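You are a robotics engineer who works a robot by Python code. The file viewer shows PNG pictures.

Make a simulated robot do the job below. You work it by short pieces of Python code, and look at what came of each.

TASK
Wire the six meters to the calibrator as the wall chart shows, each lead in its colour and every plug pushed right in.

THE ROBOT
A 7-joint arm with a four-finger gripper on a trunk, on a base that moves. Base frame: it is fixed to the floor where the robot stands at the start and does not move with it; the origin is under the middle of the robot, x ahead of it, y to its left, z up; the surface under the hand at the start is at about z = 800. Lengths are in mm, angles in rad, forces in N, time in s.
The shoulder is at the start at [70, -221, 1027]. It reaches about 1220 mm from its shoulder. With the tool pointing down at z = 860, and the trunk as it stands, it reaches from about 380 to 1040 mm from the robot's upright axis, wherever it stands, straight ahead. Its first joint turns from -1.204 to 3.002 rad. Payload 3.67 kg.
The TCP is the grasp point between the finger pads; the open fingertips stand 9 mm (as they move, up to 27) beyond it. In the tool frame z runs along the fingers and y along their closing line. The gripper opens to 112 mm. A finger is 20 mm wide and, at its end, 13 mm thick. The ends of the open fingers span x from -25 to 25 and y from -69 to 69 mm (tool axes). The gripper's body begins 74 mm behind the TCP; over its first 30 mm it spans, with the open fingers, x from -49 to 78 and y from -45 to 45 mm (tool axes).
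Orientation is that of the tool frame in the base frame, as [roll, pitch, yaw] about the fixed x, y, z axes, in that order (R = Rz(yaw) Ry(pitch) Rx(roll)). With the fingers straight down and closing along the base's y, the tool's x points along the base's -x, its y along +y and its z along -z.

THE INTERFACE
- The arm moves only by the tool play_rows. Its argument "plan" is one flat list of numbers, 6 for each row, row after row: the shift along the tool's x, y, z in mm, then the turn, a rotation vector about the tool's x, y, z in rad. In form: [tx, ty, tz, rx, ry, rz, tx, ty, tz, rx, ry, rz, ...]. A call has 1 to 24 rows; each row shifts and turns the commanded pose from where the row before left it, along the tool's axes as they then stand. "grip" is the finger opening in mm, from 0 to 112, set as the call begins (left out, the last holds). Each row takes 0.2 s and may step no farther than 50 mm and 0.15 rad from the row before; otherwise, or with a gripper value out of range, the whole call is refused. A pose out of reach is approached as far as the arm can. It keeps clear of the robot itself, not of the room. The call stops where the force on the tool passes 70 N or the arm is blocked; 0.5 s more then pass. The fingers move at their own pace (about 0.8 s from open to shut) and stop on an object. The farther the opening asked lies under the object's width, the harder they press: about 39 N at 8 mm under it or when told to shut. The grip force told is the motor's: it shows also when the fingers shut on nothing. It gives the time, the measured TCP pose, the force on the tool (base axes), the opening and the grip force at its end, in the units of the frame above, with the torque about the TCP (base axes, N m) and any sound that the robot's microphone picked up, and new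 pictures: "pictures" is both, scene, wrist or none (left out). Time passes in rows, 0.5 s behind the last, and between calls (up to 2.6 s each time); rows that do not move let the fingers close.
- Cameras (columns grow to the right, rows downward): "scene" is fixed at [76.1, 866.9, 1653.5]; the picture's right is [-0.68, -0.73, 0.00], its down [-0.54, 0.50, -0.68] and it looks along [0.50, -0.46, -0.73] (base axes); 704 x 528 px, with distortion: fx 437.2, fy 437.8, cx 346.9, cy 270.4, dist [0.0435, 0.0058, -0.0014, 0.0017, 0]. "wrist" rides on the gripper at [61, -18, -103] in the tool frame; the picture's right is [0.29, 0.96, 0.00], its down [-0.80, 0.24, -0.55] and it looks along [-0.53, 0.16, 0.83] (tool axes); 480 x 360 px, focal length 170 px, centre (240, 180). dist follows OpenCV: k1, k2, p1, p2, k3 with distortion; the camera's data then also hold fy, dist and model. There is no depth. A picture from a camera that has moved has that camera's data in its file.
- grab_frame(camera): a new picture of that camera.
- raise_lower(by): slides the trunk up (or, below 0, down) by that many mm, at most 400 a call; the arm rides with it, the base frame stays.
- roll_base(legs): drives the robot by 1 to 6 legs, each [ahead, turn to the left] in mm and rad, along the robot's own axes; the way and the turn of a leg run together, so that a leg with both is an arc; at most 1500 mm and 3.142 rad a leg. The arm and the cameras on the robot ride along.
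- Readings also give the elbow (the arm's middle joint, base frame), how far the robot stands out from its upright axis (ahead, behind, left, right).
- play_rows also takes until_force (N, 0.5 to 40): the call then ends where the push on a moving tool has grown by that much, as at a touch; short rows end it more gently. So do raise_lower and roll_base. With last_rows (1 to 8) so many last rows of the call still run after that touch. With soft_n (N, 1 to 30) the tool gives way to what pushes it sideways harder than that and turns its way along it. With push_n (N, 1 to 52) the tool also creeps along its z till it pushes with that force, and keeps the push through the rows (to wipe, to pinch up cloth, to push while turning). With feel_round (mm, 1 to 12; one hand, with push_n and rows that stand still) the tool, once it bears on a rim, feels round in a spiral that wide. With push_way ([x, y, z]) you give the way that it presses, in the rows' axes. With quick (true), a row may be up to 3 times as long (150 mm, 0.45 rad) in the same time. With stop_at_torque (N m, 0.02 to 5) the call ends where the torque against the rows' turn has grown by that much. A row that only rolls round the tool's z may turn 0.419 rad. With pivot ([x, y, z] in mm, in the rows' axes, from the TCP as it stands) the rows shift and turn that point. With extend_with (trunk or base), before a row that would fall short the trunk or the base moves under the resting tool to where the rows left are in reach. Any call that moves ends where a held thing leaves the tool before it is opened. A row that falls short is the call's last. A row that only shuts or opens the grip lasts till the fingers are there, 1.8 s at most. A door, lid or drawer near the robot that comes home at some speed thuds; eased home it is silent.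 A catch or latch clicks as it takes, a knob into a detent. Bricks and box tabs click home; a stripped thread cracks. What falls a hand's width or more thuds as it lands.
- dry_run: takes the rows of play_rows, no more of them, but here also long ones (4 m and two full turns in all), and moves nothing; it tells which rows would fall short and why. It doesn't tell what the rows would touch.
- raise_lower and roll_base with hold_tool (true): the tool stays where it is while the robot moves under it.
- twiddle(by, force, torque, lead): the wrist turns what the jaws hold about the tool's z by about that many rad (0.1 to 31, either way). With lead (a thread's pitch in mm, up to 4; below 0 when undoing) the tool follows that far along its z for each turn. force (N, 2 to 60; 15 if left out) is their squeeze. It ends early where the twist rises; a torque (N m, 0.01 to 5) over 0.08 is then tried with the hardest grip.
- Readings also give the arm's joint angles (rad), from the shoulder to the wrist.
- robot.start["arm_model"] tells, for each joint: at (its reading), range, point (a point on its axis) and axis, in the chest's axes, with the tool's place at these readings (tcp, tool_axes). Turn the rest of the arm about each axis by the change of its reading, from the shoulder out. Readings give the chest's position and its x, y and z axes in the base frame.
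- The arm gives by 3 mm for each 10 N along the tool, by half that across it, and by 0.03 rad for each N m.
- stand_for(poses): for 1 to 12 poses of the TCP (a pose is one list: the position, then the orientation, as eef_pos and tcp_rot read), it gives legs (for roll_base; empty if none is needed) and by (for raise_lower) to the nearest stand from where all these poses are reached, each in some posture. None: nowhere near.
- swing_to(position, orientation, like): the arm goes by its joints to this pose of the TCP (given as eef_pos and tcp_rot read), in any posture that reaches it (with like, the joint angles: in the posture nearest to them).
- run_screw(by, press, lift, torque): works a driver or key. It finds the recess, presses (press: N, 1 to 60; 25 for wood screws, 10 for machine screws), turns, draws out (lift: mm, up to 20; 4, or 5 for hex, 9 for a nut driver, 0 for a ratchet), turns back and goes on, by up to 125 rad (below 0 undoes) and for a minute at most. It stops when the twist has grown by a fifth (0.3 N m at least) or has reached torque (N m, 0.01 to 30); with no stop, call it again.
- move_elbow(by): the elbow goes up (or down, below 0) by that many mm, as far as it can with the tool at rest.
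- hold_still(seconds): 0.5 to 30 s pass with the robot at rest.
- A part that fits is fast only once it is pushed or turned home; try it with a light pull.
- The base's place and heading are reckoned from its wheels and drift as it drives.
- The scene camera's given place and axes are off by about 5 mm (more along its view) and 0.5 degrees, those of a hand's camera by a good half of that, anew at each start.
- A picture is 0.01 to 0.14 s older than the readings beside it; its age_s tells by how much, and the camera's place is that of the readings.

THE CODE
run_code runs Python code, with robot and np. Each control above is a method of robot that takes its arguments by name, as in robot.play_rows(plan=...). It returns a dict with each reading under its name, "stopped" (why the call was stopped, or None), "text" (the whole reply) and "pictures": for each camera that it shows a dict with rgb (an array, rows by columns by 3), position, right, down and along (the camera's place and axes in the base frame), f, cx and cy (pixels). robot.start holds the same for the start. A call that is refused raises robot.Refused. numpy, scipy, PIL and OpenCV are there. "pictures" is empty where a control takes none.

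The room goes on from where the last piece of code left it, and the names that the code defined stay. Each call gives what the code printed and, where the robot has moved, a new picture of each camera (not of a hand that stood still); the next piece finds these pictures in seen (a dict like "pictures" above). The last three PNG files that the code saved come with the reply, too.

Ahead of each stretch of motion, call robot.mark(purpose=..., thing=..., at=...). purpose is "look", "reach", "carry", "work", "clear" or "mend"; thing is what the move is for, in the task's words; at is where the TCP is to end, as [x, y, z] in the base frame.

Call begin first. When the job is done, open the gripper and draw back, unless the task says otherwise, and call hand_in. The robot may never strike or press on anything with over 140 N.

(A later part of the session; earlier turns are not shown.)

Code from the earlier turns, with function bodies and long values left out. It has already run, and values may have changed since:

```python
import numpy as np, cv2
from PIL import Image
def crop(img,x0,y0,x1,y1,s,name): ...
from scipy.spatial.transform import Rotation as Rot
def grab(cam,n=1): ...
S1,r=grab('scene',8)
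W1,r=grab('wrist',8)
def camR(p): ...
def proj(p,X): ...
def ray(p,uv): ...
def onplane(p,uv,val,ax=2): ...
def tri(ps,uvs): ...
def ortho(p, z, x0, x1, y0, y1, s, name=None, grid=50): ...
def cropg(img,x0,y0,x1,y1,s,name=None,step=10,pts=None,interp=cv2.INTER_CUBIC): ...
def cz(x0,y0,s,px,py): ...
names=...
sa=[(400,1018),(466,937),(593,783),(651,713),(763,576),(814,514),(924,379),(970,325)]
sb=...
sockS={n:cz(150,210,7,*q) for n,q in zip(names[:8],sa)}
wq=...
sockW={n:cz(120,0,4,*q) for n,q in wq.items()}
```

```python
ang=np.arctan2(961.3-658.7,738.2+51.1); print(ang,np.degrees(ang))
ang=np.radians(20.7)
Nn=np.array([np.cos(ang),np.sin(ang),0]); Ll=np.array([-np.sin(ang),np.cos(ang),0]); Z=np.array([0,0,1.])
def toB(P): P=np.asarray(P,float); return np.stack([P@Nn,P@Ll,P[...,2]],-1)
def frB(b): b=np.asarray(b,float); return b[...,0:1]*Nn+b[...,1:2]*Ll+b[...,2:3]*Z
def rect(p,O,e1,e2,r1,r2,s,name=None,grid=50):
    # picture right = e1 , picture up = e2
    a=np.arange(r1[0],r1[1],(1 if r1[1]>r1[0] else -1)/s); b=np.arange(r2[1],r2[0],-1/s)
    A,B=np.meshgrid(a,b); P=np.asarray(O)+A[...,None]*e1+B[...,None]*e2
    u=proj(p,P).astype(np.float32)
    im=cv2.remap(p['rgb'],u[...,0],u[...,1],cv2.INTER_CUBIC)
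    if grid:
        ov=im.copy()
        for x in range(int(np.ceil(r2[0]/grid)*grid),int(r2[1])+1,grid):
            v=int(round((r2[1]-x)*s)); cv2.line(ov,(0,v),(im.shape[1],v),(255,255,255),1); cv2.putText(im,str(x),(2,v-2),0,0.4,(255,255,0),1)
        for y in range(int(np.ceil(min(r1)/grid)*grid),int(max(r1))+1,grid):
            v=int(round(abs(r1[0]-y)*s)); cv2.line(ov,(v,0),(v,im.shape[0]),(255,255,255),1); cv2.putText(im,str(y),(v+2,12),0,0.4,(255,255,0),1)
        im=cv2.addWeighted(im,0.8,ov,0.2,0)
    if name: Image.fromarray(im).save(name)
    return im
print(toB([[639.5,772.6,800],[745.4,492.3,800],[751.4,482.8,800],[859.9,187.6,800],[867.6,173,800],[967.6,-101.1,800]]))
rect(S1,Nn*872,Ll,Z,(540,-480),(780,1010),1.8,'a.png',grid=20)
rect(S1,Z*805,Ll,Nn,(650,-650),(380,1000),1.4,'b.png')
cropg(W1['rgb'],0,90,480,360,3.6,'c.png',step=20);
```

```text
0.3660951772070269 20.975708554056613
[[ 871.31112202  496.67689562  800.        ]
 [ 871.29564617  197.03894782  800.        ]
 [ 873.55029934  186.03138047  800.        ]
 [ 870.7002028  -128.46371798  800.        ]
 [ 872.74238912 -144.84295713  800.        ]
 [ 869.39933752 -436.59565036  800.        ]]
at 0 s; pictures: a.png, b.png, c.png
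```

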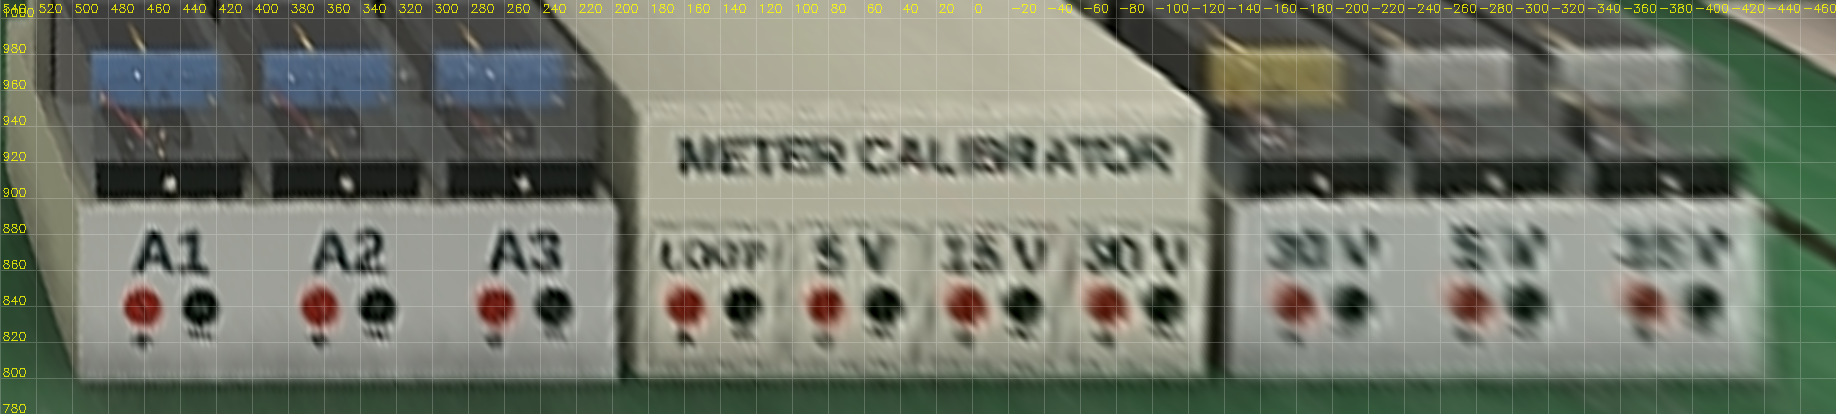

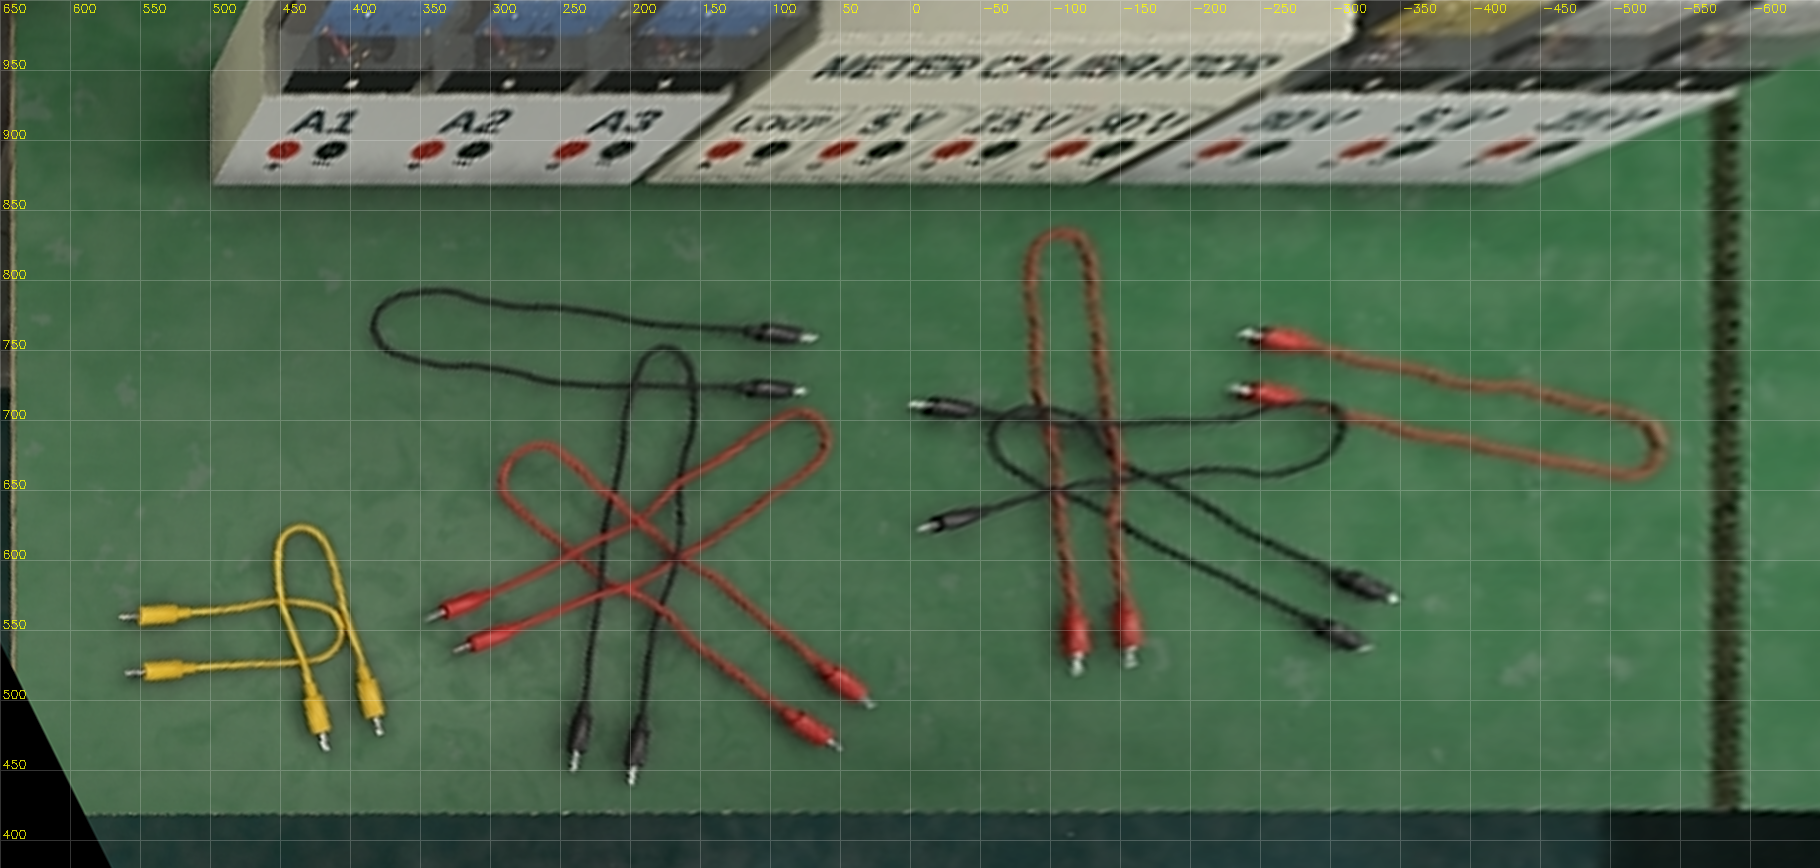

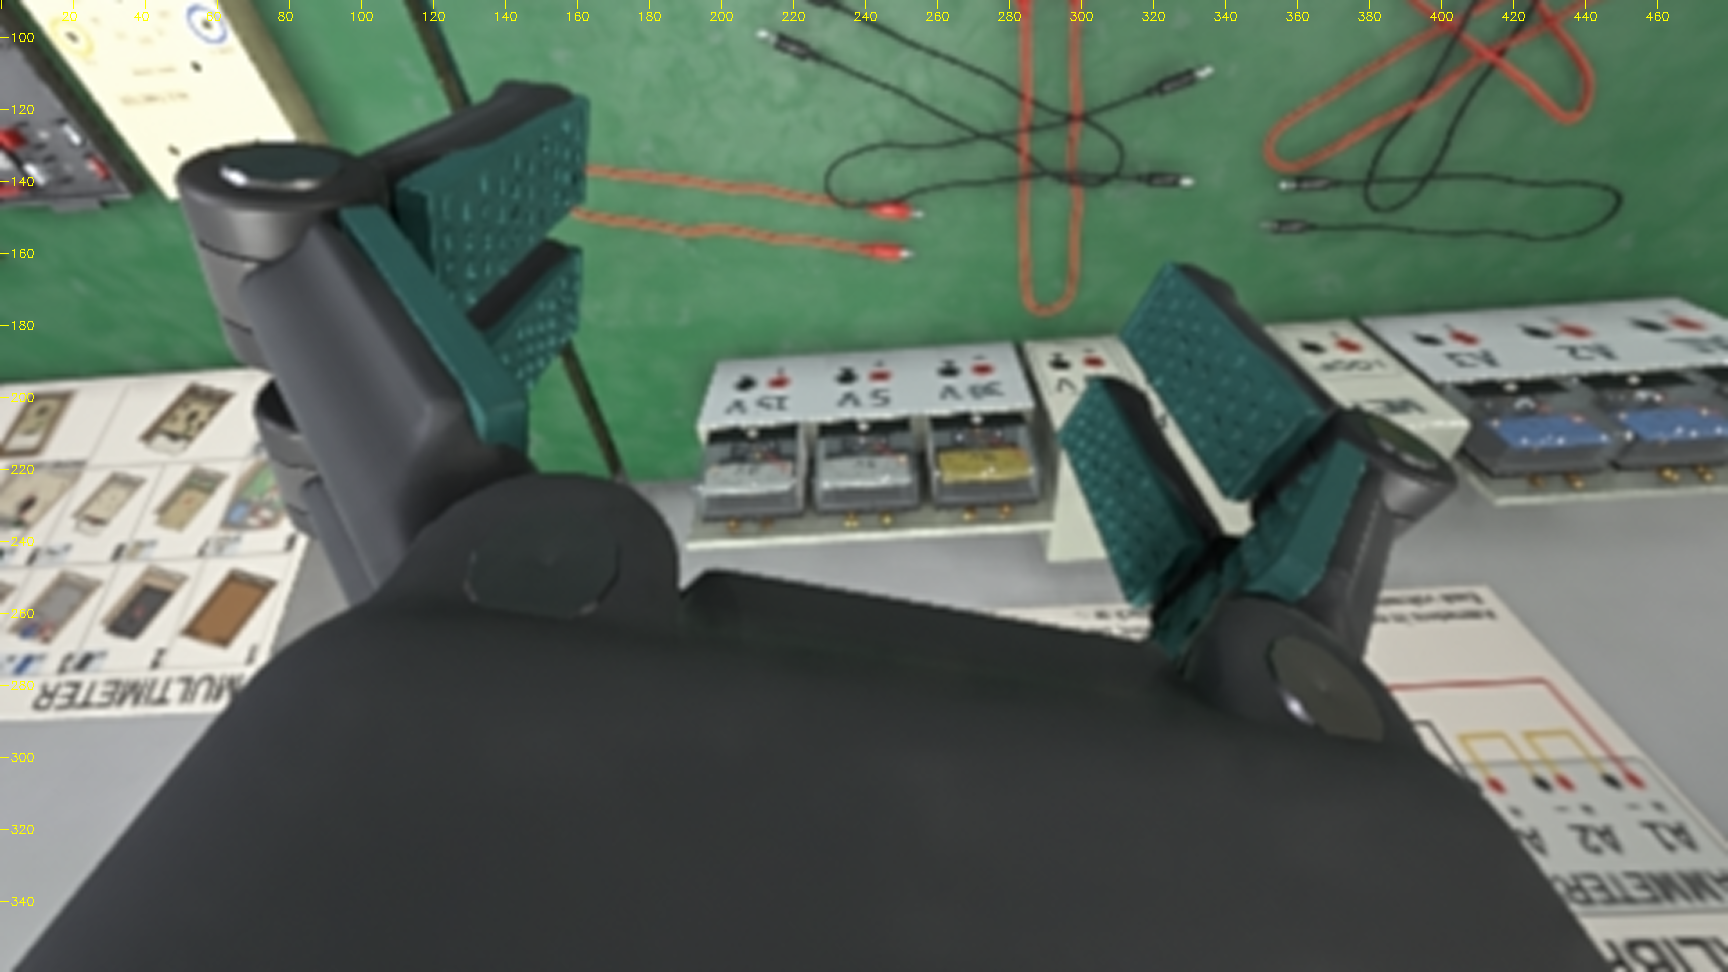

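```python
def RofE(e): return Rot.from_euler('xyz',e).as_matrix()
st=robot.start
def camtool(p,r):
    R=RofE(r['tcp_rot']); q=dict(p)
    q['position']=R.T@(p['position']-np.array(r['eef_pos']))
    for k in('right','down','along'): q[k]=R.T@p[k]
    return q
WT=camtool(W1,st); print({k:WT[k] for k in('position','right','down','along')})
for q in [(587,100),(585,205),(398,180),(582,250),(578,328),(437,305)]:
    print('L',q,onplane(WT,cz(0,90,3.6,*q),-56,1).round(1))
for q in [(1170,265),(1120,335),(1322,415),(1238,498),(1092,380),(1060,432),(1215,545),(1135,603)]:
    print('R',q,onplane(WT,cz(0,90,3.6,*q),56,1).round(1))
cropg(S1['rgb'],425,0,545,110,9,'a.png');
```

```text
{'position': array([  64.58910701,  -20.37696355, -101.26804339]), 'right': array([0.28876717, 0.9573272 , 0.00191346]), 'down': array([-0.7957021 ,  0.24105731, -0.55571276]), 'along': array([-0.53253652,  0.15899118,  0.83142215])}
L (587, 100) [[ 28.2 -56.    0.1]]
L (585, 205) [[  9.  -56.    1.5]]
L (398, 180) [[ 32.6 -56.  -46.6]]
L (582, 250) [[ -0.2 -56.    1.2]]
L (578, 328) [[-18.4 -56.    1.1]]
L (437, 305) [[ 15.8 -56.  -42.8]]
R (1170, 265) [[25.7 56.   9.7]]
R (1120, 335) [[ 6.6 56.  11. ]]
R (1322, 415) [[ 28.  56. -38.]]
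R (1238, 498) [[  9.7  56.  -37.4]]
R (1092, 380) [[-6.4 56.  10.6]]
R (1060, 432) [[-23.1  56.   10. ]]
R (1215, 545) [[  1.5  56.  -40.1]]
R (1135, 603) [[-20.3  56.  -36.9]]
at 0 s; pictures: a.png
```

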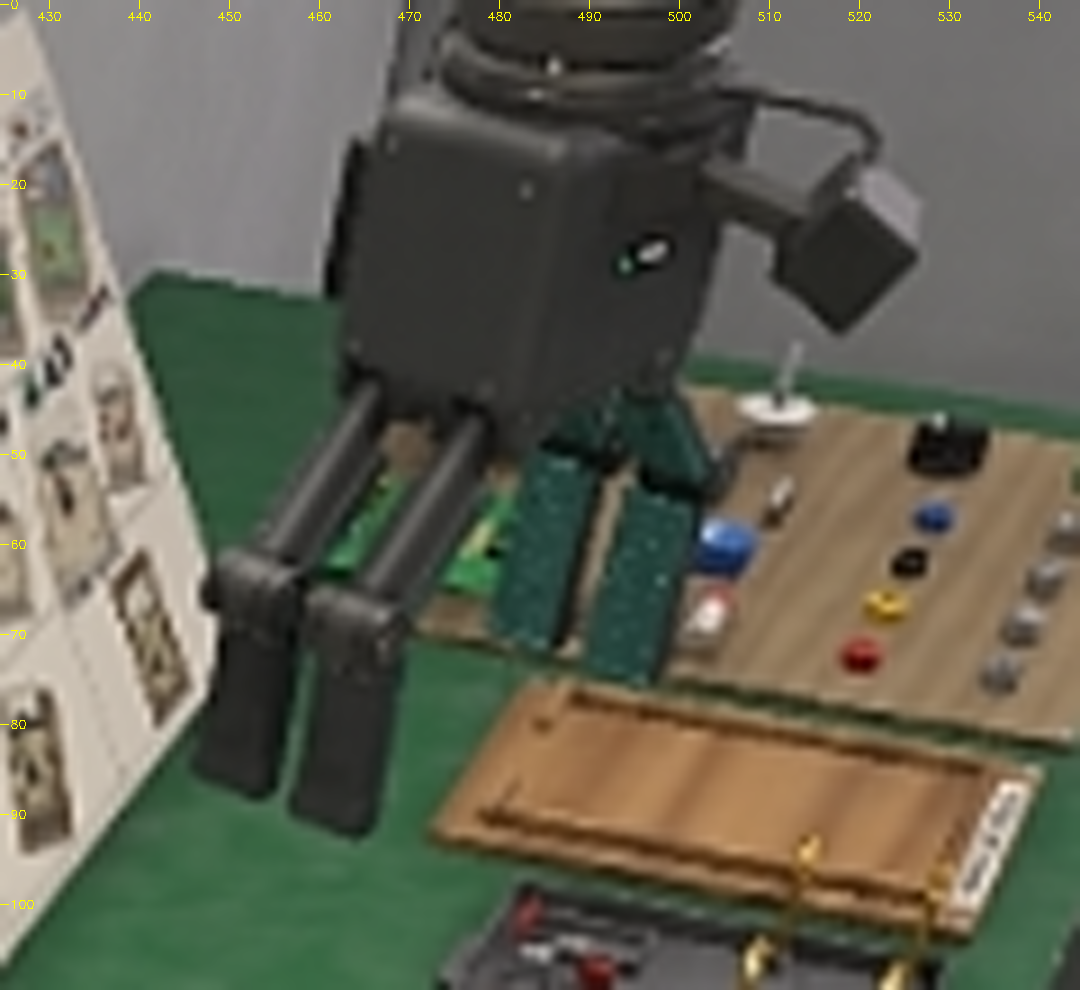

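```python
R0=RofE([np.pi,0,np.pi]); P0=np.array([640.,-59,1203.5])
ST=dict(S1); ST['position']=R0.T@(S1['position']-P0)
for k in('right','down','along'): ST[k]=R0.T@S1[k]
tips=np.array([[-25,69,9],[-5,69,9],[5,69,9],[25,69,9],[-25,-56,9],[-5,-56,9],[5,-56,9],[25,-56,9]])
obs=np.array([cz(425,0,9,*q) for q in [(192,770),(268,797),(290,812),(368,838),(490,635),(556,652),(583,668),(655,688)]])
d=obs-proj(ST,tips); print(d.round(1))
off=d.mean(0)
def bp(q,val,ax): return onplane(ST,cz(425,0,9,*q)-off,val,ax).round(1)
for y in (0,20,40,45):
    print(y,[bp(q,y,1) for q in [(338,385),(385,110),(520,440),(570,150),(327,295),(355,142),(325,250)]])
a=cropg(S1['rgb'],425,0,545,110,9,None)
def drawbox(a,cam,lo,hi,x0,y0,s,off=0,col=(255,0,0)):
    import itertools
    C=np.array(list(itertools.product(*zip(lo,hi))),float); u=(proj(cam,C)+off-[x0,y0]+.5)*s
    for i in range(8):
        for j in range(i):
            if bin(i^j).count('1')==1: cv2.line(a,tuple(u[i].astype(int)),tuple(u[j].astype(int)),col,1)
drawbox(a,ST,(-49,-45,-104),(78,45,-74),425,0,9,off)
drawbox(a,ST,(-30,-45,-150),(30,45,-74),425,0,9,off,(0,255,255))
Image.fromarray(a).save('a.png')
b=cropg(np.clip((S1['rgbf']/255)**0.55*255,0,255).astype(np.uint8),440,0,535,70,12,'b.png')
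# meter front
print(toB(onplane(S1,cz(150,210,7,165,785),800+175)))
for q in [(108,783),(178,925),(275,935),(290,970),(35,757),(62,908),(272,1008),(157,1082),(148,945),(205,822)]:
    SB=dict(S1); SB['position']=toB(S1['position'])
    for k in('right','down','along'): SB[k]=toB(S1[k])
    print(q,onplane(SB,cz(150,210,7,*q),496,1).round(1),onplane(SB,cz(150,210,7,*q),488,1).round(1))
```

```text
[[2.7 1.2]
 [4.3 1.4]
 [3.2 1.6]
 [4.8 1.6]
 [3.3 2.5]
 [3.7 1.9]
 [3.3 2.4]
 [4.2 2.1]]
0 [array([[-51. ,   0. , -59.5]]), array([[ -52. ,    0. , -120.4]]), array([[  4.4,   0. , -60.9]]), array([[   0.8,   -0. , -123.2]]), array([[-59.1,   0. , -78.3]]), array([[ -58.9,   -0. , -112.1]]), array([[-62. ,   0. , -87.7]])]
20 [array([[-37.7,  20. , -67.9]]), array([[ -38.7,   20. , -127.5]]), array([[ 16.4,  20. , -69.3]]), array([[  13. ,   20. , -130.3]]), array([[-45.6,  20. , -86.3]]), array([[ -45.5,   20. , -119.4]]), array([[-48.5,  20. , -95.6]])]
40 [array([[-24.4,  40. , -76.4]]), array([[ -25.4,   40. , -134.7]]), array([[ 28.5,  40. , -77.7]]), array([[  25.1,   40. , -137.4]]), array([[-32.2,  40. , -94.3]]), array([[ -32. ,   40. , -126.7]]), array([[ -35. ,   40. , -103.4]])]
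45 [array([[-21.1,  45. , -78.5]]), array([[ -22.1,   45. , -136.4]]), array([[ 31.6,  45. , -79.8]]), array([[  28.2,   45. , -139.1]]), array([[-28.8,  45. , -96.3]]), array([[ -28.6,   45. , -128.6]]), array([[ -31.6,   45. , -105.3]])]
[[893.1711951  484.08434322 975.        ]]
(108, 783) [[897.  496.  988.2]] [[911.5 488.  969.8]]
(178, 925) [[898.3 496.  920.2]] [[912.8 488.  899.8]]
(275, 935) [[856.3 496.  943. ]] [[869.6 488.  923.2]]
(290, 970) [[857.  496.  925.2]] [[870.3 488.  904.9]]
(35, 757) [[923.9 496.  983.9]] [[939.  488.  965.3]]
(62, 908) [[950.9 496.  894.4]] [[966.8 488.  873.3]]
(272, 1008) [[873.6 496.  894.1]] [[887.4 488.  873.1]]
(157, 1082) [[951.9 496.  796.3]] [[967.9 488.  772.5]]
(148, 945) [[917.8 496.  897. ]] [[932.8 488.  876. ]]
(205, 822) [[863.3 496.  991.3]] [[876.8 488.  972.9]]
at 0 s; pictures: a.png, b.png
```

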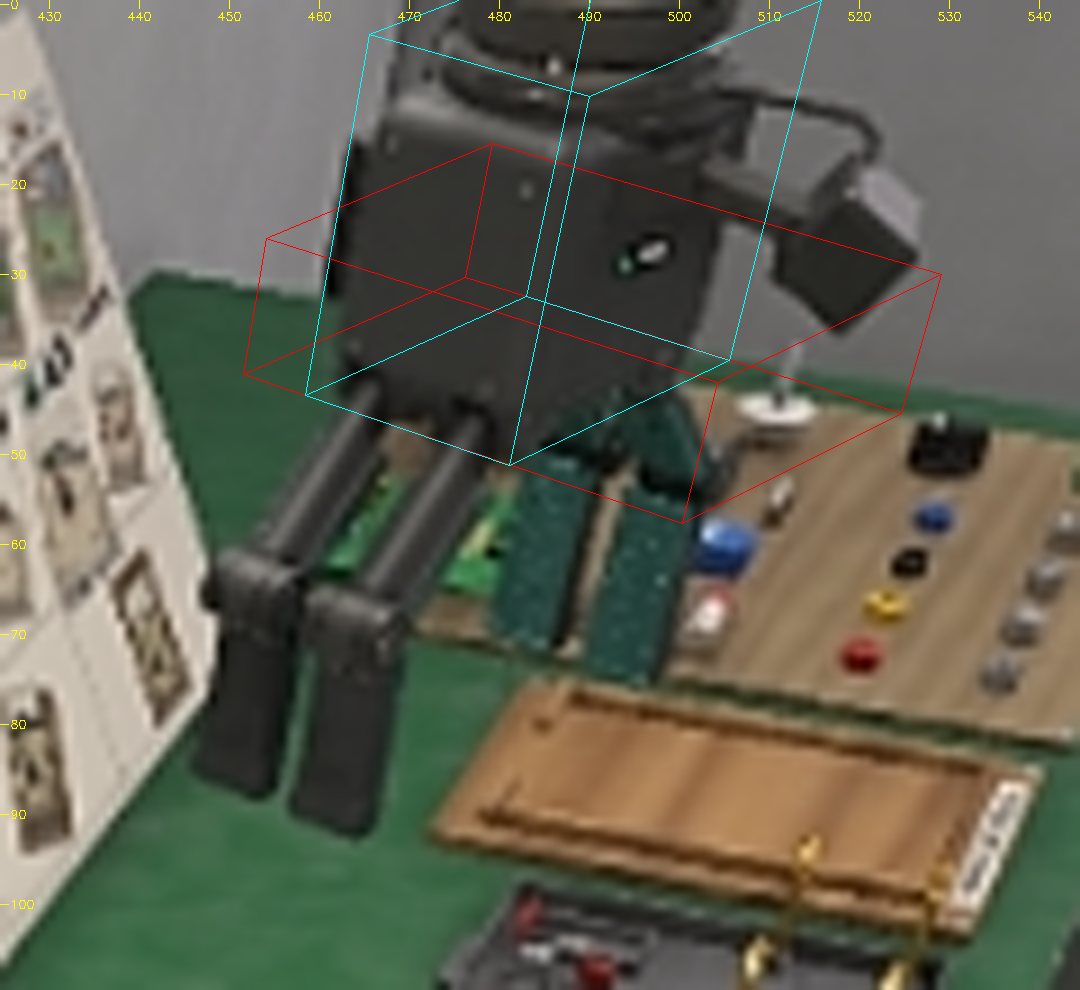

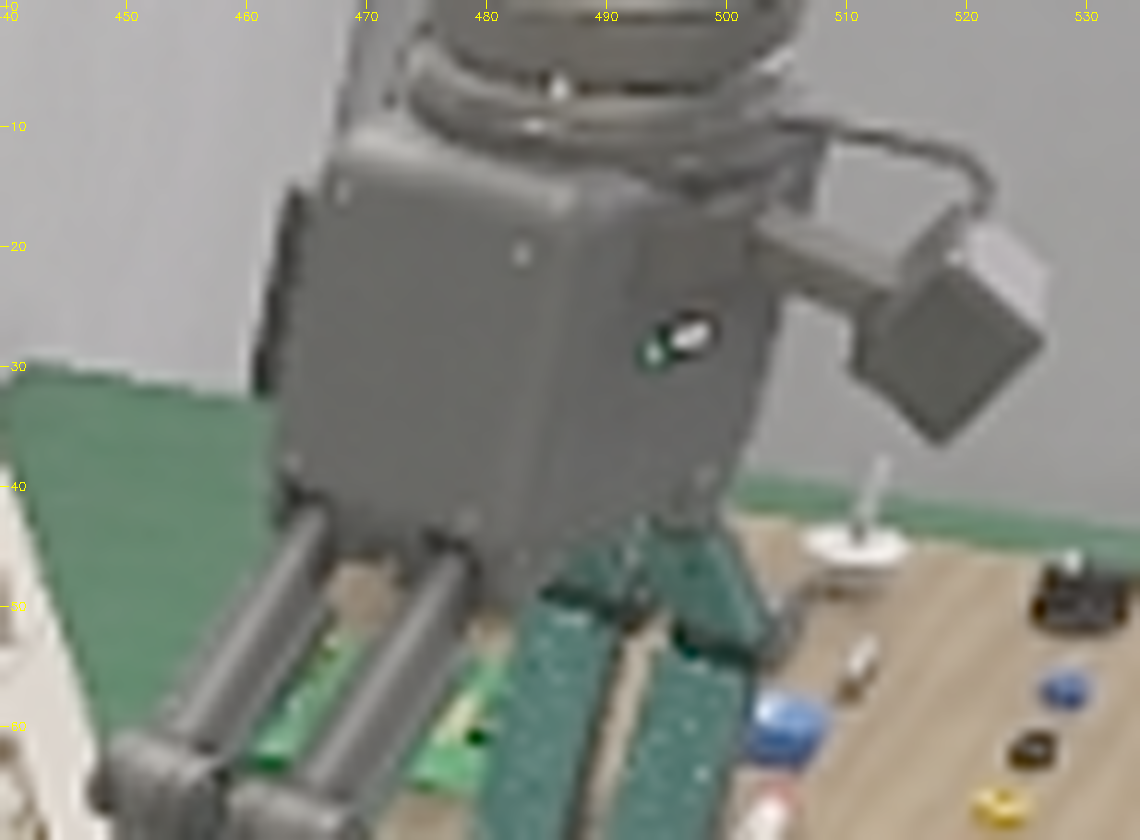

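```python
AM=robot.start['arm_model']
q0=np.array(AM['at']); QR=np.array(AM['range']); AP=np.array(AM['point']); AX=np.array(AM['axis']); AX/=np.linalg.norm(AX,axis=1,keepdims=True)
T0=np.array(AM['tcp']); RT0=np.array(AM['tool_axes']).T
def rv(a,t):
    K=np.array([[0,-a[2],a[1]],[a[2],0,-a[0]],[-a[1],a[0],0]]); return np.eye(3)+np.sin(t)*K+(1-np.cos(t))*K@K
def fk(q):
    R=np.eye(3); t=np.zeros(3); pts=[];axs=[]
    for i in range(7):
        pts.append(R@AP[i]+t); axs.append(R@AX[i])
        Ri=rv(AX[i],q[i]-q0[i]); t=t+R@(AP[i]-Ri@AP[i]); R=R@Ri
    return R@T0+t,R@RT0,np.array(pts),np.array(axs)
def ik(P,R,q,it=60,qpref=None):
    q=q.copy(); mid=QR.mean(1); hr=(QR[:,1]-QR[:,0])/2
    for k in range(it):
        p,Rr,pts,axs=fk(q)
        e=np.r_[(P-p)/300,Rot.from_matrix(R@Rr.T).as_rotvec()]
        J=np.r_[np.cross(axs,p-pts).T/300,axs.T]
        Jp=J.T@np.linalg.inv(J@J.T+1e-4*np.eye(6))
        g=-((q-mid)/hr)**5*0.3 if k<it-8 else np.zeros(7)
        dq=Jp@e+(np.eye(7)-Jp@J)@g
        dq*=min(1,0.4/np.abs(dq).max().clip(1e-9))
        q=np.clip(q+dq,QR[:,0],QR[:,1])
    p,Rr,pts,axs=fk(q)
    return q,np.linalg.norm(P-p)+300*Rot.from_matrix(R@Rr.T).magnitude(),pts
def toolR(h,th=0.):
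    d=np.array([np.cos(h),np.sin(h),0]); x=-d*np.cos(th)-Z*np.sin(th); z=d*np.sin(th)-Z*np.cos(th)
    return np.c_[x,np.cross(z,x),z]
plugs=dict(Y1a=(490,423,192),Y1b=(505,387,195),Y2a=(561,537,92),Y2b=(522,533,95),K1a=(762,95,-95),K1b=(723,100,-92),K2a=(475,238,173),K2b=(465,197,173),
 R1a=(568,322,113),R1b=(543,302,111),R2a=(512,45,-130),R2b=(480,72,-122),K3a=(710,-28,86),K3b=(630,-32,106),K4a=(583,-322,-115),K4b=(546,-305,-110),R3a=(545,-119,182),R3b=(550,-155,185),R4a=(758,-258,80),R4b=(719,-252,80))
targets={k:(v[0]-25*np.cos(np.radians(v[2])),v[1]-25*np.sin(np.radians(v[2])),828,v[2]) for k,v in plugs.items()}
targets.update(sA1=(832,461,865,0),sL=(832,160,865,0),sC=(832,-100,865,0),sV=(832,-404,865,0))
def evalstand(n,l,psi,zc,verbose=False):
    Rc=rv(Z,np.radians(psi)); c=np.array([n,l,zc]); out={}
    for k,(a,b,z,h) in targets.items():
        P=Rc.T@(np.array([a,b,z])-c); R=Rc.T@toolR(np.radians(h),0.1); best=None
        for j7 in(-2,2):
            qs=np.array([2.0,0.4,0.4,1.7,0,-1.0,j7]); q,e,pts=ik(P,R,qs,35)
            m=np.minimum(q-QR[:,0],QR[:,1]-q).min()
            if best is None or (e<2,m)>(best[1]<2,best[2]): best=(q,e,m,pts)
        out[k]=best
        if verbose: print(k,best[0].round(2),round(best[1],1),round(best[2],2),(Rc@best[3][3]+c).round())
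    return out
o=evalstand(20,220,0,1026,True)
cropg(S1['rgb'],310,260,420,350,11,'a.png')
cropg(S1['rgb'],355,180,450,260,12,'b.png');
```

```text
Y1a [ 2.08  0.05  1.16  1.95 -1.07 -1.08 -1.72] 0.0 0.46 [ 552.    4. 1267.]
Y1b [ 2.09  0.12  1.14  1.98 -1.08 -1.09 -1.81] 0.0 0.52 [ 550.  -29. 1269.]
Y2a [ 2.24 -0.14  1.    1.79 -0.88 -0.81 -0.13] 0.0 0.26 [ 503.  102. 1327.]
Y2b [ 2.28 -0.15  1.02  1.87 -0.89 -0.77 -0.12] 0.0 0.25 [ 490.  106. 1342.]
K1a [ 2.43 -0.03  0.25  1.77 -0.36 -0.74  2.14] 0.0 0.37 [ 455.   24. 1397.]
K1b [ 2.48 -0.03  0.27  1.87 -0.38 -0.68  2.14] 0.0 0.37 [ 436.   26. 1415.]
K2a [ 2.31  0.33  0.88  2.27 -1.05 -0.87 -1.57] 0.0 0.25 [ 476. -143. 1347.]
K2b [ 2.34  0.4   0.82  2.33 -1.07 -0.86 -1.59] 0.0 0.19 [ 457. -179. 1350.]
R1a [ 2.45  0.06  0.68  2.08 -0.66 -0.6  -0.88] 0.0 0.43 [ 445.   -8. 1408.]
R1b [ 2.5   0.05  0.65  2.16 -0.63 -0.54 -0.87] 0.0 0.35 [ 424.   -7. 1426.]
R2a [ 2.73 -0.21  0.1   2.34  0.2  -0.46  2.26] 0.0 0.18 [ 326.  110. 1477.]
R2b [ 2.77 -0.21  0.2   2.4   0.14 -0.41  2.26] 0.0 0.11 [ 305.  115. 1486.]
K3a [ 2.54  0.28  0.07  1.95 -0.3  -0.6  -1.36] 0.0 0.43 [ 404. -144. 1416.]
K3b [ 2.61  0.38  0.09  2.11 -0.51 -0.6  -1.53] 0.0 0.36 [ 366. -191. 1425.]
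K4a [ 2.61  0.22 -0.45  2.05 -0.1  -0.52  1.59] 0.0 0.36 [ 373. -131. 1444.]
K4b [ 2.66  0.21 -0.46  2.15 -0.13 -0.46  1.54] 0.0 0.3 [ 351. -126. 1460.]
R3a [ 2.4   1.1   0.64  2.21 -1.3  -1.31 -2.29] 0.0 0.3 [ 282. -456. 1194.]
R3b [ 2.4   1.18  0.65  2.18 -1.33 -1.38 -2.4 ] 0.0 0.33 [ 260. -473. 1170.]
R4a [ 2.49  0.49 -0.14  1.67 -0.28 -0.77 -1.61] 0.0 0.47 [ 394. -250. 1368.]
R4b [ 2.55  0.47 -0.2   1.78 -0.26 -0.71 -1.63] 0.0 0.41 [ 375. -244. 1389.]
sA1 [ 1.98 -0.07  1.06  1.24 -1.07 -1.2   1.12] 0.0 0.34 [ 570.   65. 1218.]
sL [ 2.19  0.35  0.78  1.63 -1.03 -1.01  0.92] 0.0 0.75 [ 510. -154. 1294.]
sC [ 2.28  0.69  0.61  1.66 -1.1  -1.05  0.61] 0.0 0.69 [ 423. -317. 1272.]
sV [ 2.3   0.95  0.5   1.35 -1.07 -1.17  0.1 ] 0.0 0.66 [ 346. -415. 1213.]
at 0 s; pictures: a.png, b.png
```

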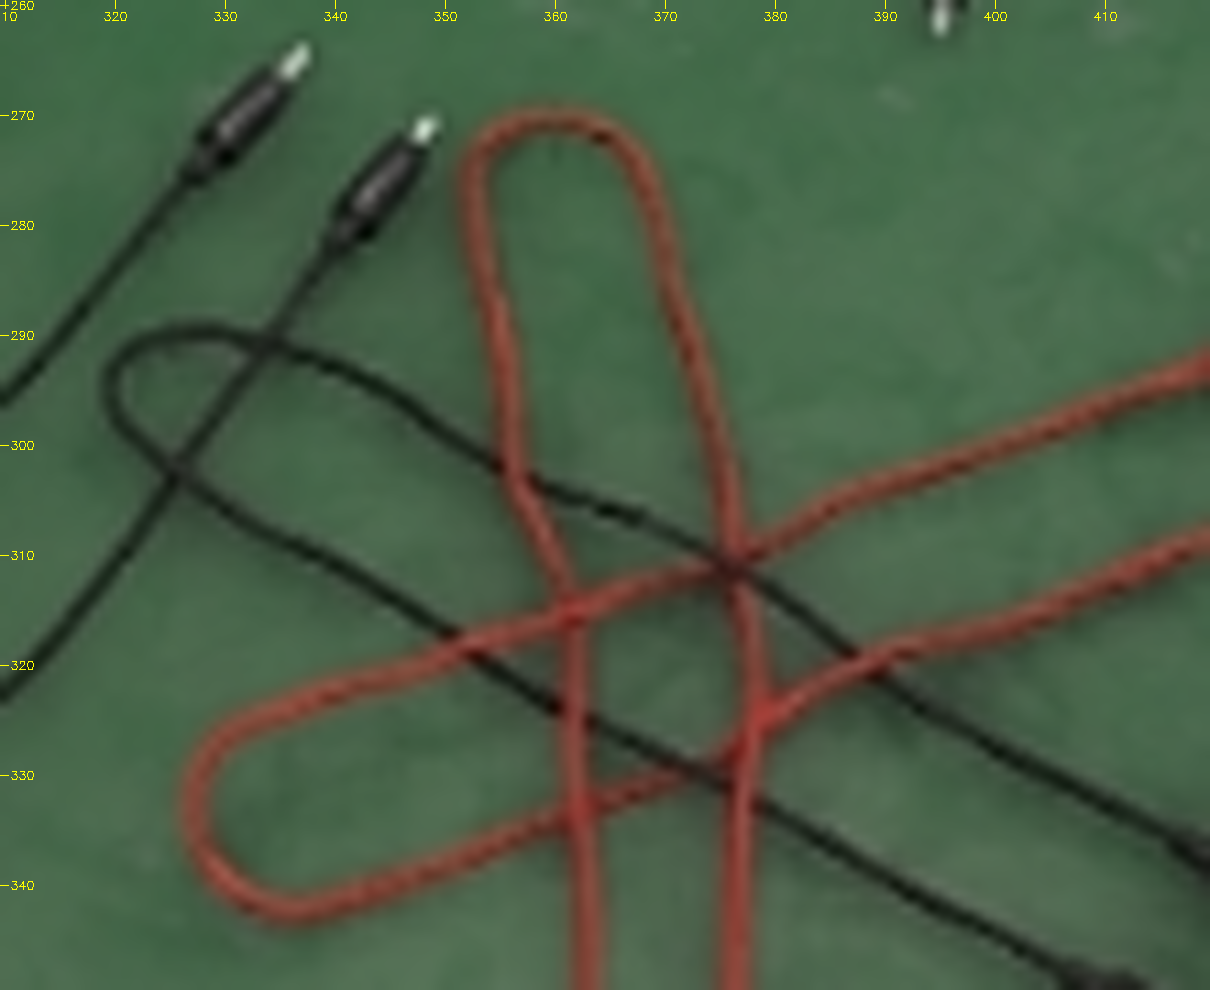

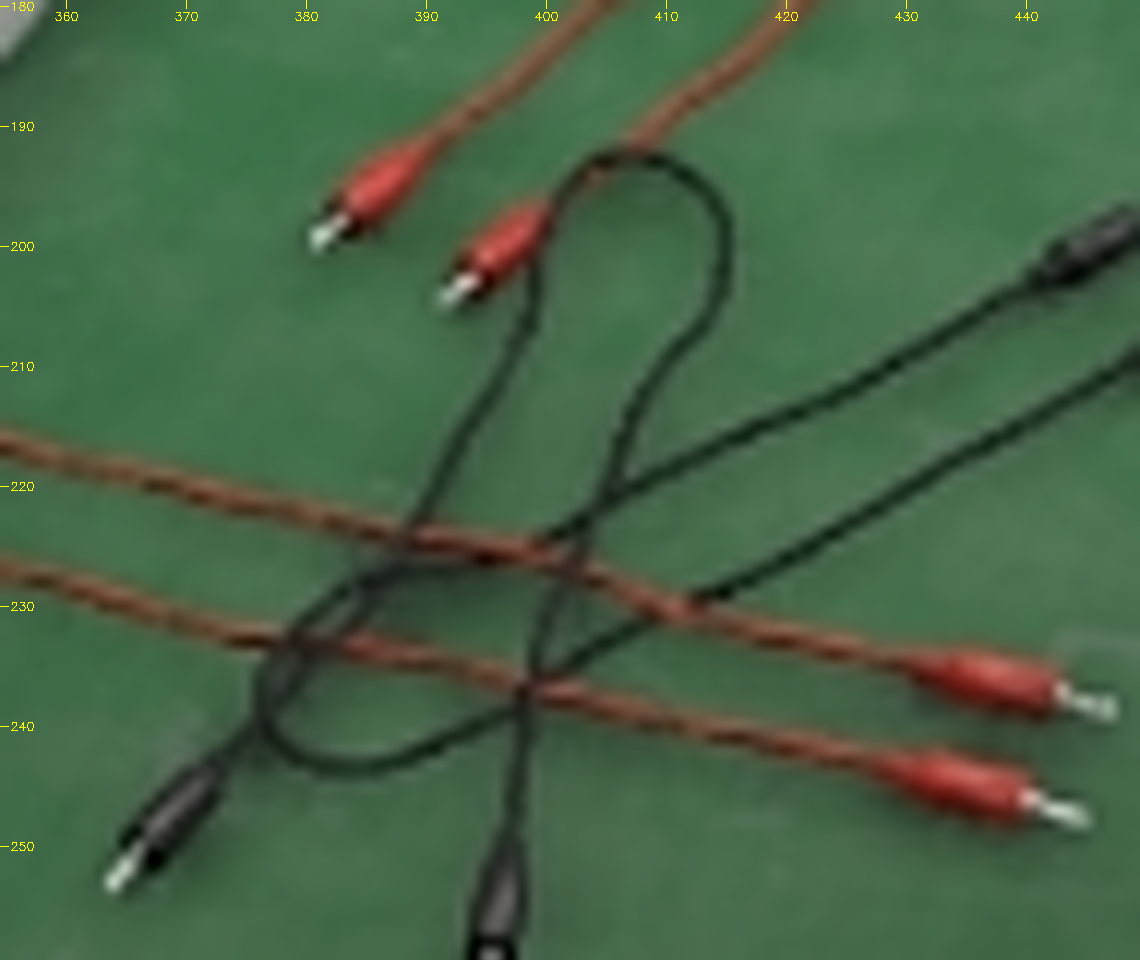

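```python
import time
t=time.time()
for psi in(20,35,50):
    for zc in(1026,1200,1330):
        o=evalstand(0,0,psi,zc)
        print(psi,zc,'bad',[(k,round(v[1])) for k,v in o.items() if v[1]>2],'minmargin',sorted([(round(v[2],2),k) for k,v in o.items()])[:4])
print(time.time()-t)
poses=[]
for k in['Y2a','Y1a','K2b','R2b','R3a','K4b','R4a','K1a','sA1','sL','sV']:
    a,b,z,h=targets[k]; poses.append(list(frB([a,b,z]))+list(Rot.from_matrix(toolR(np.radians(h)+ang,0.1)).as_euler('xyz')))
print(robot.stand_for(poses=[[float(x) for x in p] for p in poses])['text'])
```

```text
20 1026 bad [] minmargin [(np.float64(0.1), 'K4b'), (np.float64(0.17), 'R3a'), (np.float64(0.17), 'R3b'), (np.float64(0.2), 'K4a')]
20 1200 bad [] minmargin [(np.float64(0.16), 'K4b'), (np.float64(0.18), 'Y2b'), (np.float64(0.19), 'R1b'), (np.float64(0.2), 'Y2a')]
20 1330 bad [] minmargin [(np.float64(0.08), 'R2b'), (np.float64(0.12), 'R1a'), (np.float64(0.12), 'Y2b'), (np.float64(0.14), 'Y2a')]
35 1026 bad [] minmargin [(np.float64(0.04), 'K4b'), (np.float64(0.06), 'R2b'), (np.float64(0.06), 'R3a'), (np.float64(0.07), 'R3b')]
35 1200 bad [] minmargin [(np.float64(0.1), 'K4b'), (np.float64(0.12), 'R2b'), (np.float64(0.12), 'R3a'), (np.float64(0.13), 'R3b')]
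35 1330 bad [] minmargin [(np.float64(0.24), 'K4b'), (np.float64(0.26), 'R2b'), (np.float64(0.26), 'R3a'), (np.float64(0.27), 'R3b')]
50 1026 bad [('R2a', 17), ('R2b', 51), ('R3a', 46)] minmargin [(np.float64(0.0), 'R2a'), (np.float64(0.0), 'R2b'), (np.float64(0.0), 'R3a'), (np.float64(0.02), 'K4b')]
50 1200 bad [] minmargin [(np.float64(0.01), 'R2b'), (np.float64(0.04), 'R2a'), (np.float64(0.06), 'R3a'), (np.float64(0.08), 'K4b')]
50 1330 bad [] minmargin [(np.float64(0.16), 'R2b'), (np.float64(0.19), 'R2a'), (np.float64(0.2), 'R3a'), (np.float64(0.22), 'K4b')]
10.963084697723389
legs: [[0.0, 1.25], [237.2, 0.0], [0.0, -1.25]]
by: 100.0
at 0 s; pictures: scene, wrist
```

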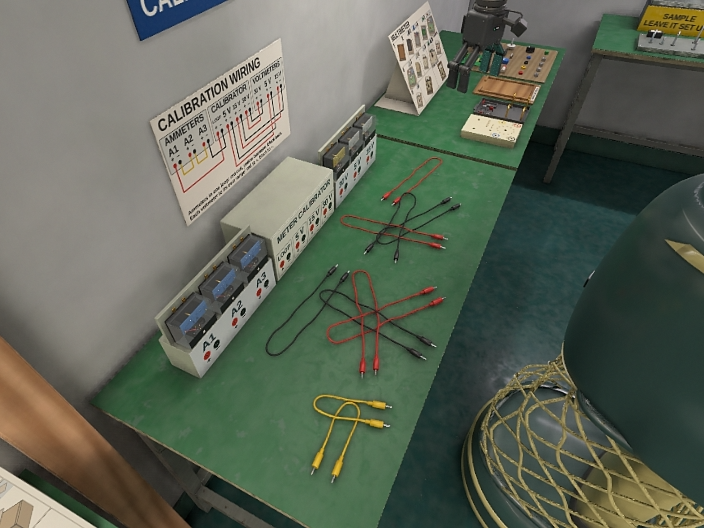

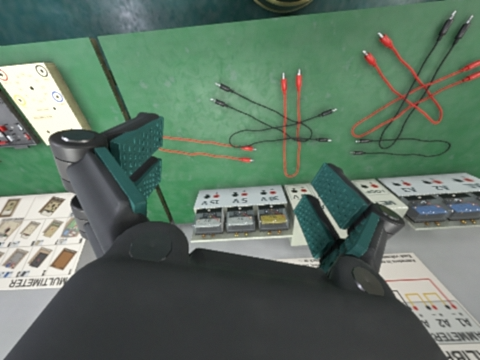

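```python
o=evalstand(0,0,30,1226,True)
```

```text
Y1a [ 1.92  0.05  0.75  1.7  -1.06 -0.78 -1.59] 0.0 0.45 [ 604.   91. 1380.]
Y1b [ 1.95  0.1   0.72  1.75 -1.07 -0.75 -1.66] 0.0 0.5 [ 611.   68. 1392.]
Y2a [ 1.76  0.09  0.95  1.52 -1.33 -0.89  0.22] 0.0 0.49 [ 625.   87. 1304.]
Y2b [ 2.04 -0.22  0.54  1.58 -0.7  -0.51 -0.08] 0.0 0.18 [ 507.  188. 1426.]
K1a [ 2.14 -0.06 -0.13  1.77  0.13 -0.43  2.03] 0.0 0.34 [ 553.   94. 1477.]
K1b [ 2.17 -0.09 -0.1   1.86  0.13 -0.37  2.02] 0.0 0.32 [ 538.  103. 1490.]
K2a [ 2.21 -0.03  0.34  2.12 -0.8  -0.25 -1.47] 0.0 0.38 [ 538.   85. 1506.]
K2b [ 2.24 -0.05  0.27  2.2  -0.76 -0.15 -1.53] 0.0 0.31 [ 526.   89. 1519.]
R1a [ 2.2  -0.12  0.25  1.94 -0.17 -0.23 -1.04] 0.0 0.28 [ 514.  125. 1499.]
R1b [ 2.19 -0.04  0.32  2.02  2.41  0.21  2.66] 0.0 0.34 [ 538.   93. 1500.]
R2a [ 2.21  0.33  0.24  2.3  -1.52 -0.43 -2.06] 0.0 0.21 [ 612.  -85. 1495.]
R2b [ 2.19  0.25  0.3   2.33 -1.58 -0.43 -2.03] 0.0 0.18 [ 603.  -41. 1494.]
K3a [ 2.29  0.38 -0.18  2.08 -0.01 -0.13 -1.38] 0.0 0.43 [ 604. -134. 1515.]
K3b [ 2.31  0.37 -0.18  2.22 -0.22 -0.05 -1.5 ] 0.0 0.29 [ 598. -136. 1524.]
K4a [ 2.38  0.51 -0.6   2.29  0.04  0.01  1.73] 0.0 0.23 [ 591. -228. 1527.]
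K4b [ 2.37  0.49 -0.58  2.38 -0.03  0.11  1.74] 0.0 0.13 [ 593. -217. 1527.]
R3a [ 2.33  0.4  -0.25  2.34 -1.29 -0.07 -1.82] 0.0 0.17 [ 596. -153. 1528.]
R3b [ 2.37  0.48 -0.3   2.33 -1.36 -0.12 -1.89] 0.0 0.18 [ 594. -202. 1527.]
R4a [ 2.43  0.69 -0.48  1.95 -0.1  -0.26 -1.59] 0.0 0.54 [ 585. -315. 1501.]
R4b [ 2.46  0.68 -0.51  2.04 -0.11 -0.19 -1.58] 0.0 0.47 [ 578. -317. 1511.]
sA1 [ 1.81  0.07  0.67  1.06 -0.93 -0.97  1.23] 0.0 0.47 [ 622.   87. 1323.]
sL [ 2.12  0.39  0.32  1.67 -0.99 -0.62  1.2 ] 0.0 0.79 [ 639. -103. 1450.]
sC [ 2.34  0.69 -0.01  1.86 -1.11 -0.5   0.99] 0.0 0.62 [ 607. -288. 1480.]
sV [ 2.28  0.53 -0.72  1.75  0.72 -0.45 -0.96] 0.0 0.69 [ 615. -229. 1489.]
at 0 s; pictures: none, as the robot has not moved
```

```python
robot.mark(purpose="reach",thing="yellow lead",at=[452.,458.,1204.])
r=robot.roll_base(legs=[[0.0,0.885]])
print(r['text'])
W2,_=grab('wrist',6); S2,_=grab('scene',4)
print({k:v for k,v in W2.items() if k not in('rgb','rgbf')})
R2_=r
rect(W2,Z*805,Ll,Nn,(650,-150),(380,900),2,'a.png');
```

```text
clock: 2.7
eef_pos: [454.2, 455.4, 1202.6]
tcp_rot: [3.141, 0.0, -2.261]
wrist_force: [0.6, -0.7, 0.3]
moment: [0.01, -0.01, 0.0]
finger_gap: 111.9
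gripper_force: 0.0
joint angles: [2.96, 0.016, 0.335, 1.705, -0.079, -1.271, 0.351]
elbow: [295.7, 16.0, 1530.6]
trunk travel left (down, up): [-475.0, 365.0]
robot x, y, heading: [1.5, 3.6, 0.884]
stands out: [698.0, 280.0, 300.0, 300.0]
chest position: [0.0, 0.4, 1026.1]
chest axes: [[0.6377, 0.7703, -0.0001], [-0.7703, 0.6377, 0.0005], [0.0004, -0.0003, 1.0]]
{'position': array([ 427.7,  396.9, 1306.3]), 'right': array([-9.211e-01,  3.893e-01,  1.000e-04]), 'down': array([0.3237, 0.766 , 0.5554]), 'along': array([ 0.2161,  0.5117, -0.8316]), 'f': 170.5, 'cx': 240.0, 'cy': 180.0, 'age_s': 0.05}
at 3 s; pictures: scene, wrist, a.png
```

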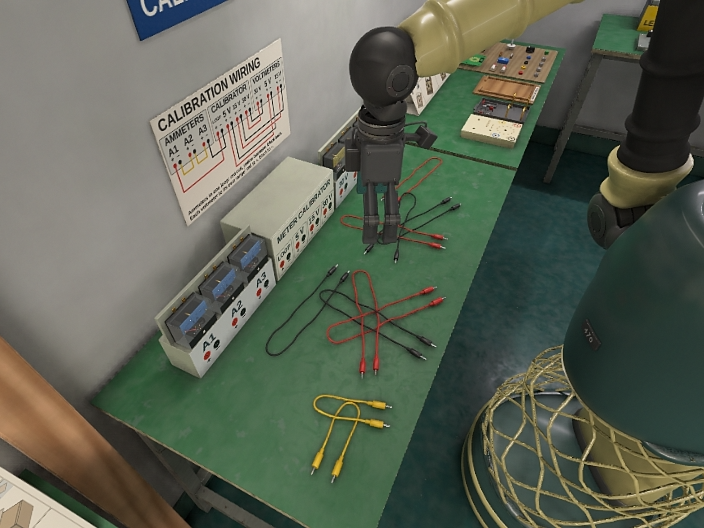

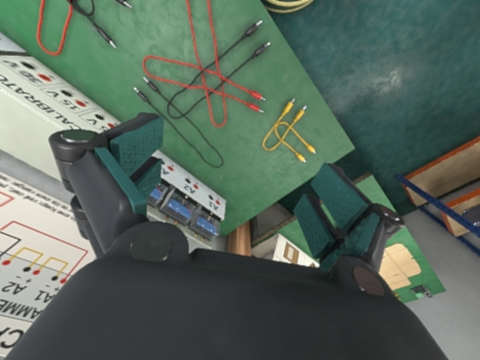

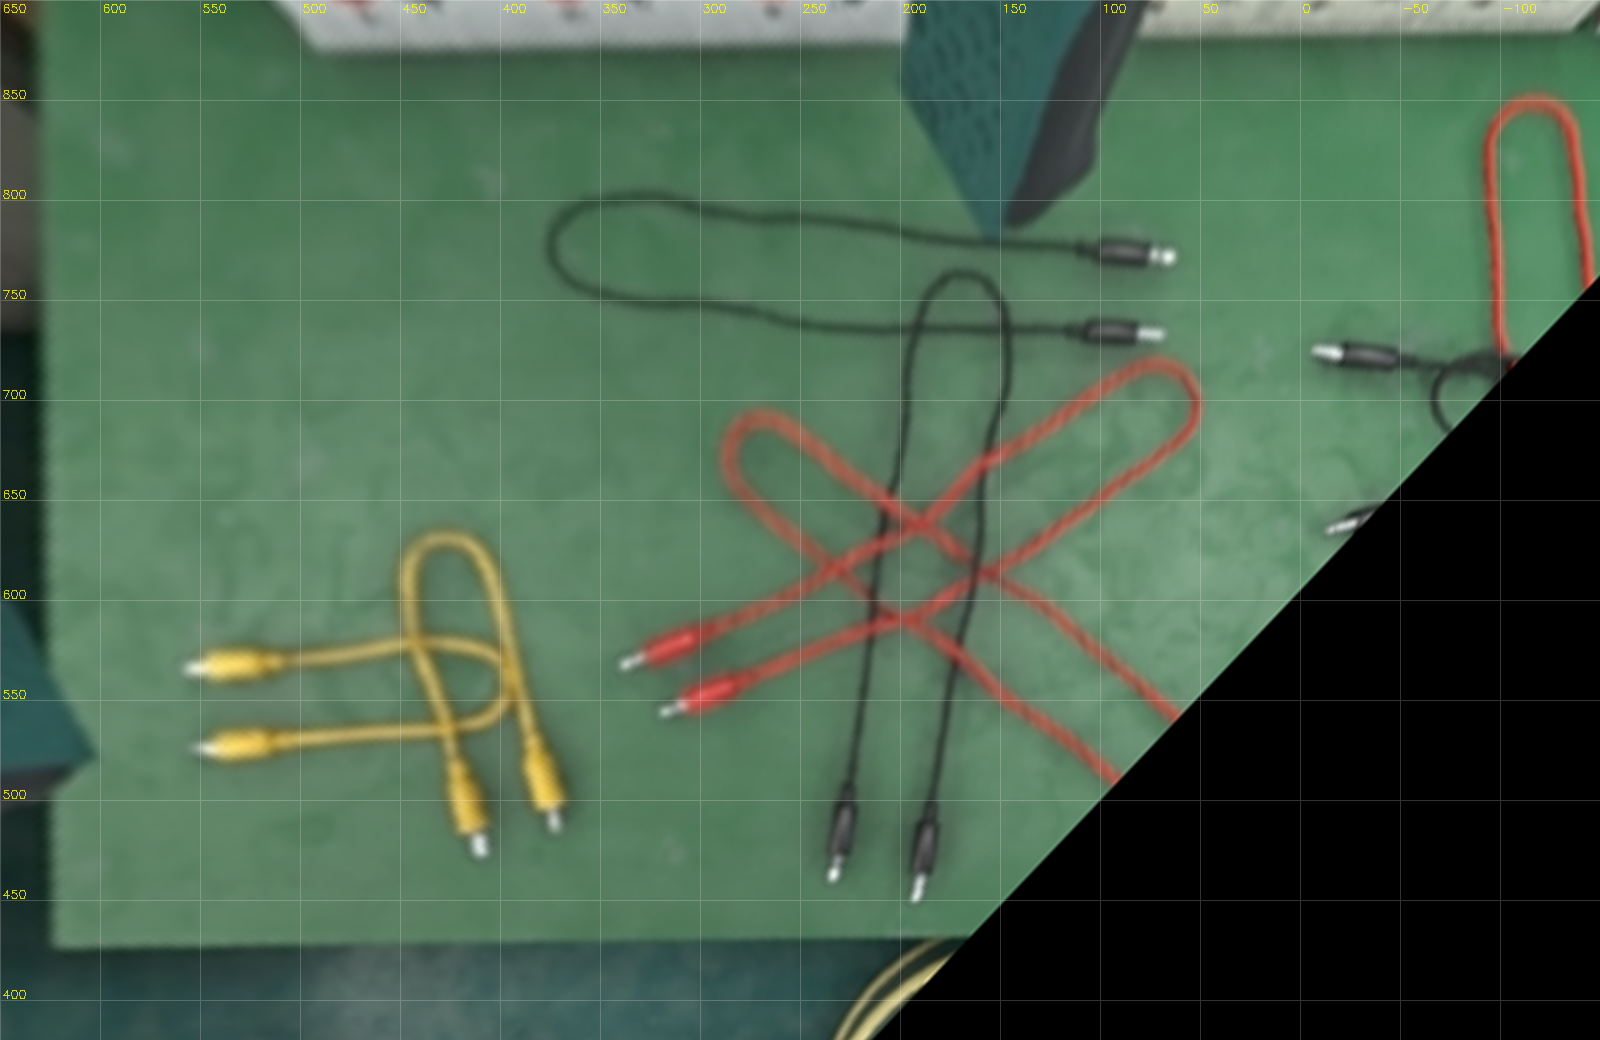

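```python
def gam(p,g=0.55): return np.clip((p['rgbf']/255)**g*255,0,255).astype(np.uint8)
cropg(gam(S2),325,90,445,260,7,'a.png')
cropg(W2['rgb'],130,10,330,180,6,'b.png')
R=toolR(0.88); P=np.array([452.7,455.5,1203.2])
ST=dict(S2); ST['position']=R.T@(S2['position']-P)
for k in('right','down','along'): ST[k]=R.T@S2[k]
print(ST['position'], proj(ST,[[-25,69,9],[-5,69,9],[5,69,9],[25,69,9],[-49,0,-80],[-49,0,-120],[-30,45,-74],[30,45,-74]]).round(1))
```

```text
[ -77.13085387  552.38424252 -450.3       ] [[361.5 241.8]
 [374.6 241.3]
 [381.1 241. ]
 [394.1 240.4]
 [342.9 166.3]
 [342.8 141.8]
 [358.1 187.7]
 [400.1 186. ]]
at 3 s; pictures: a.png, b.png
```

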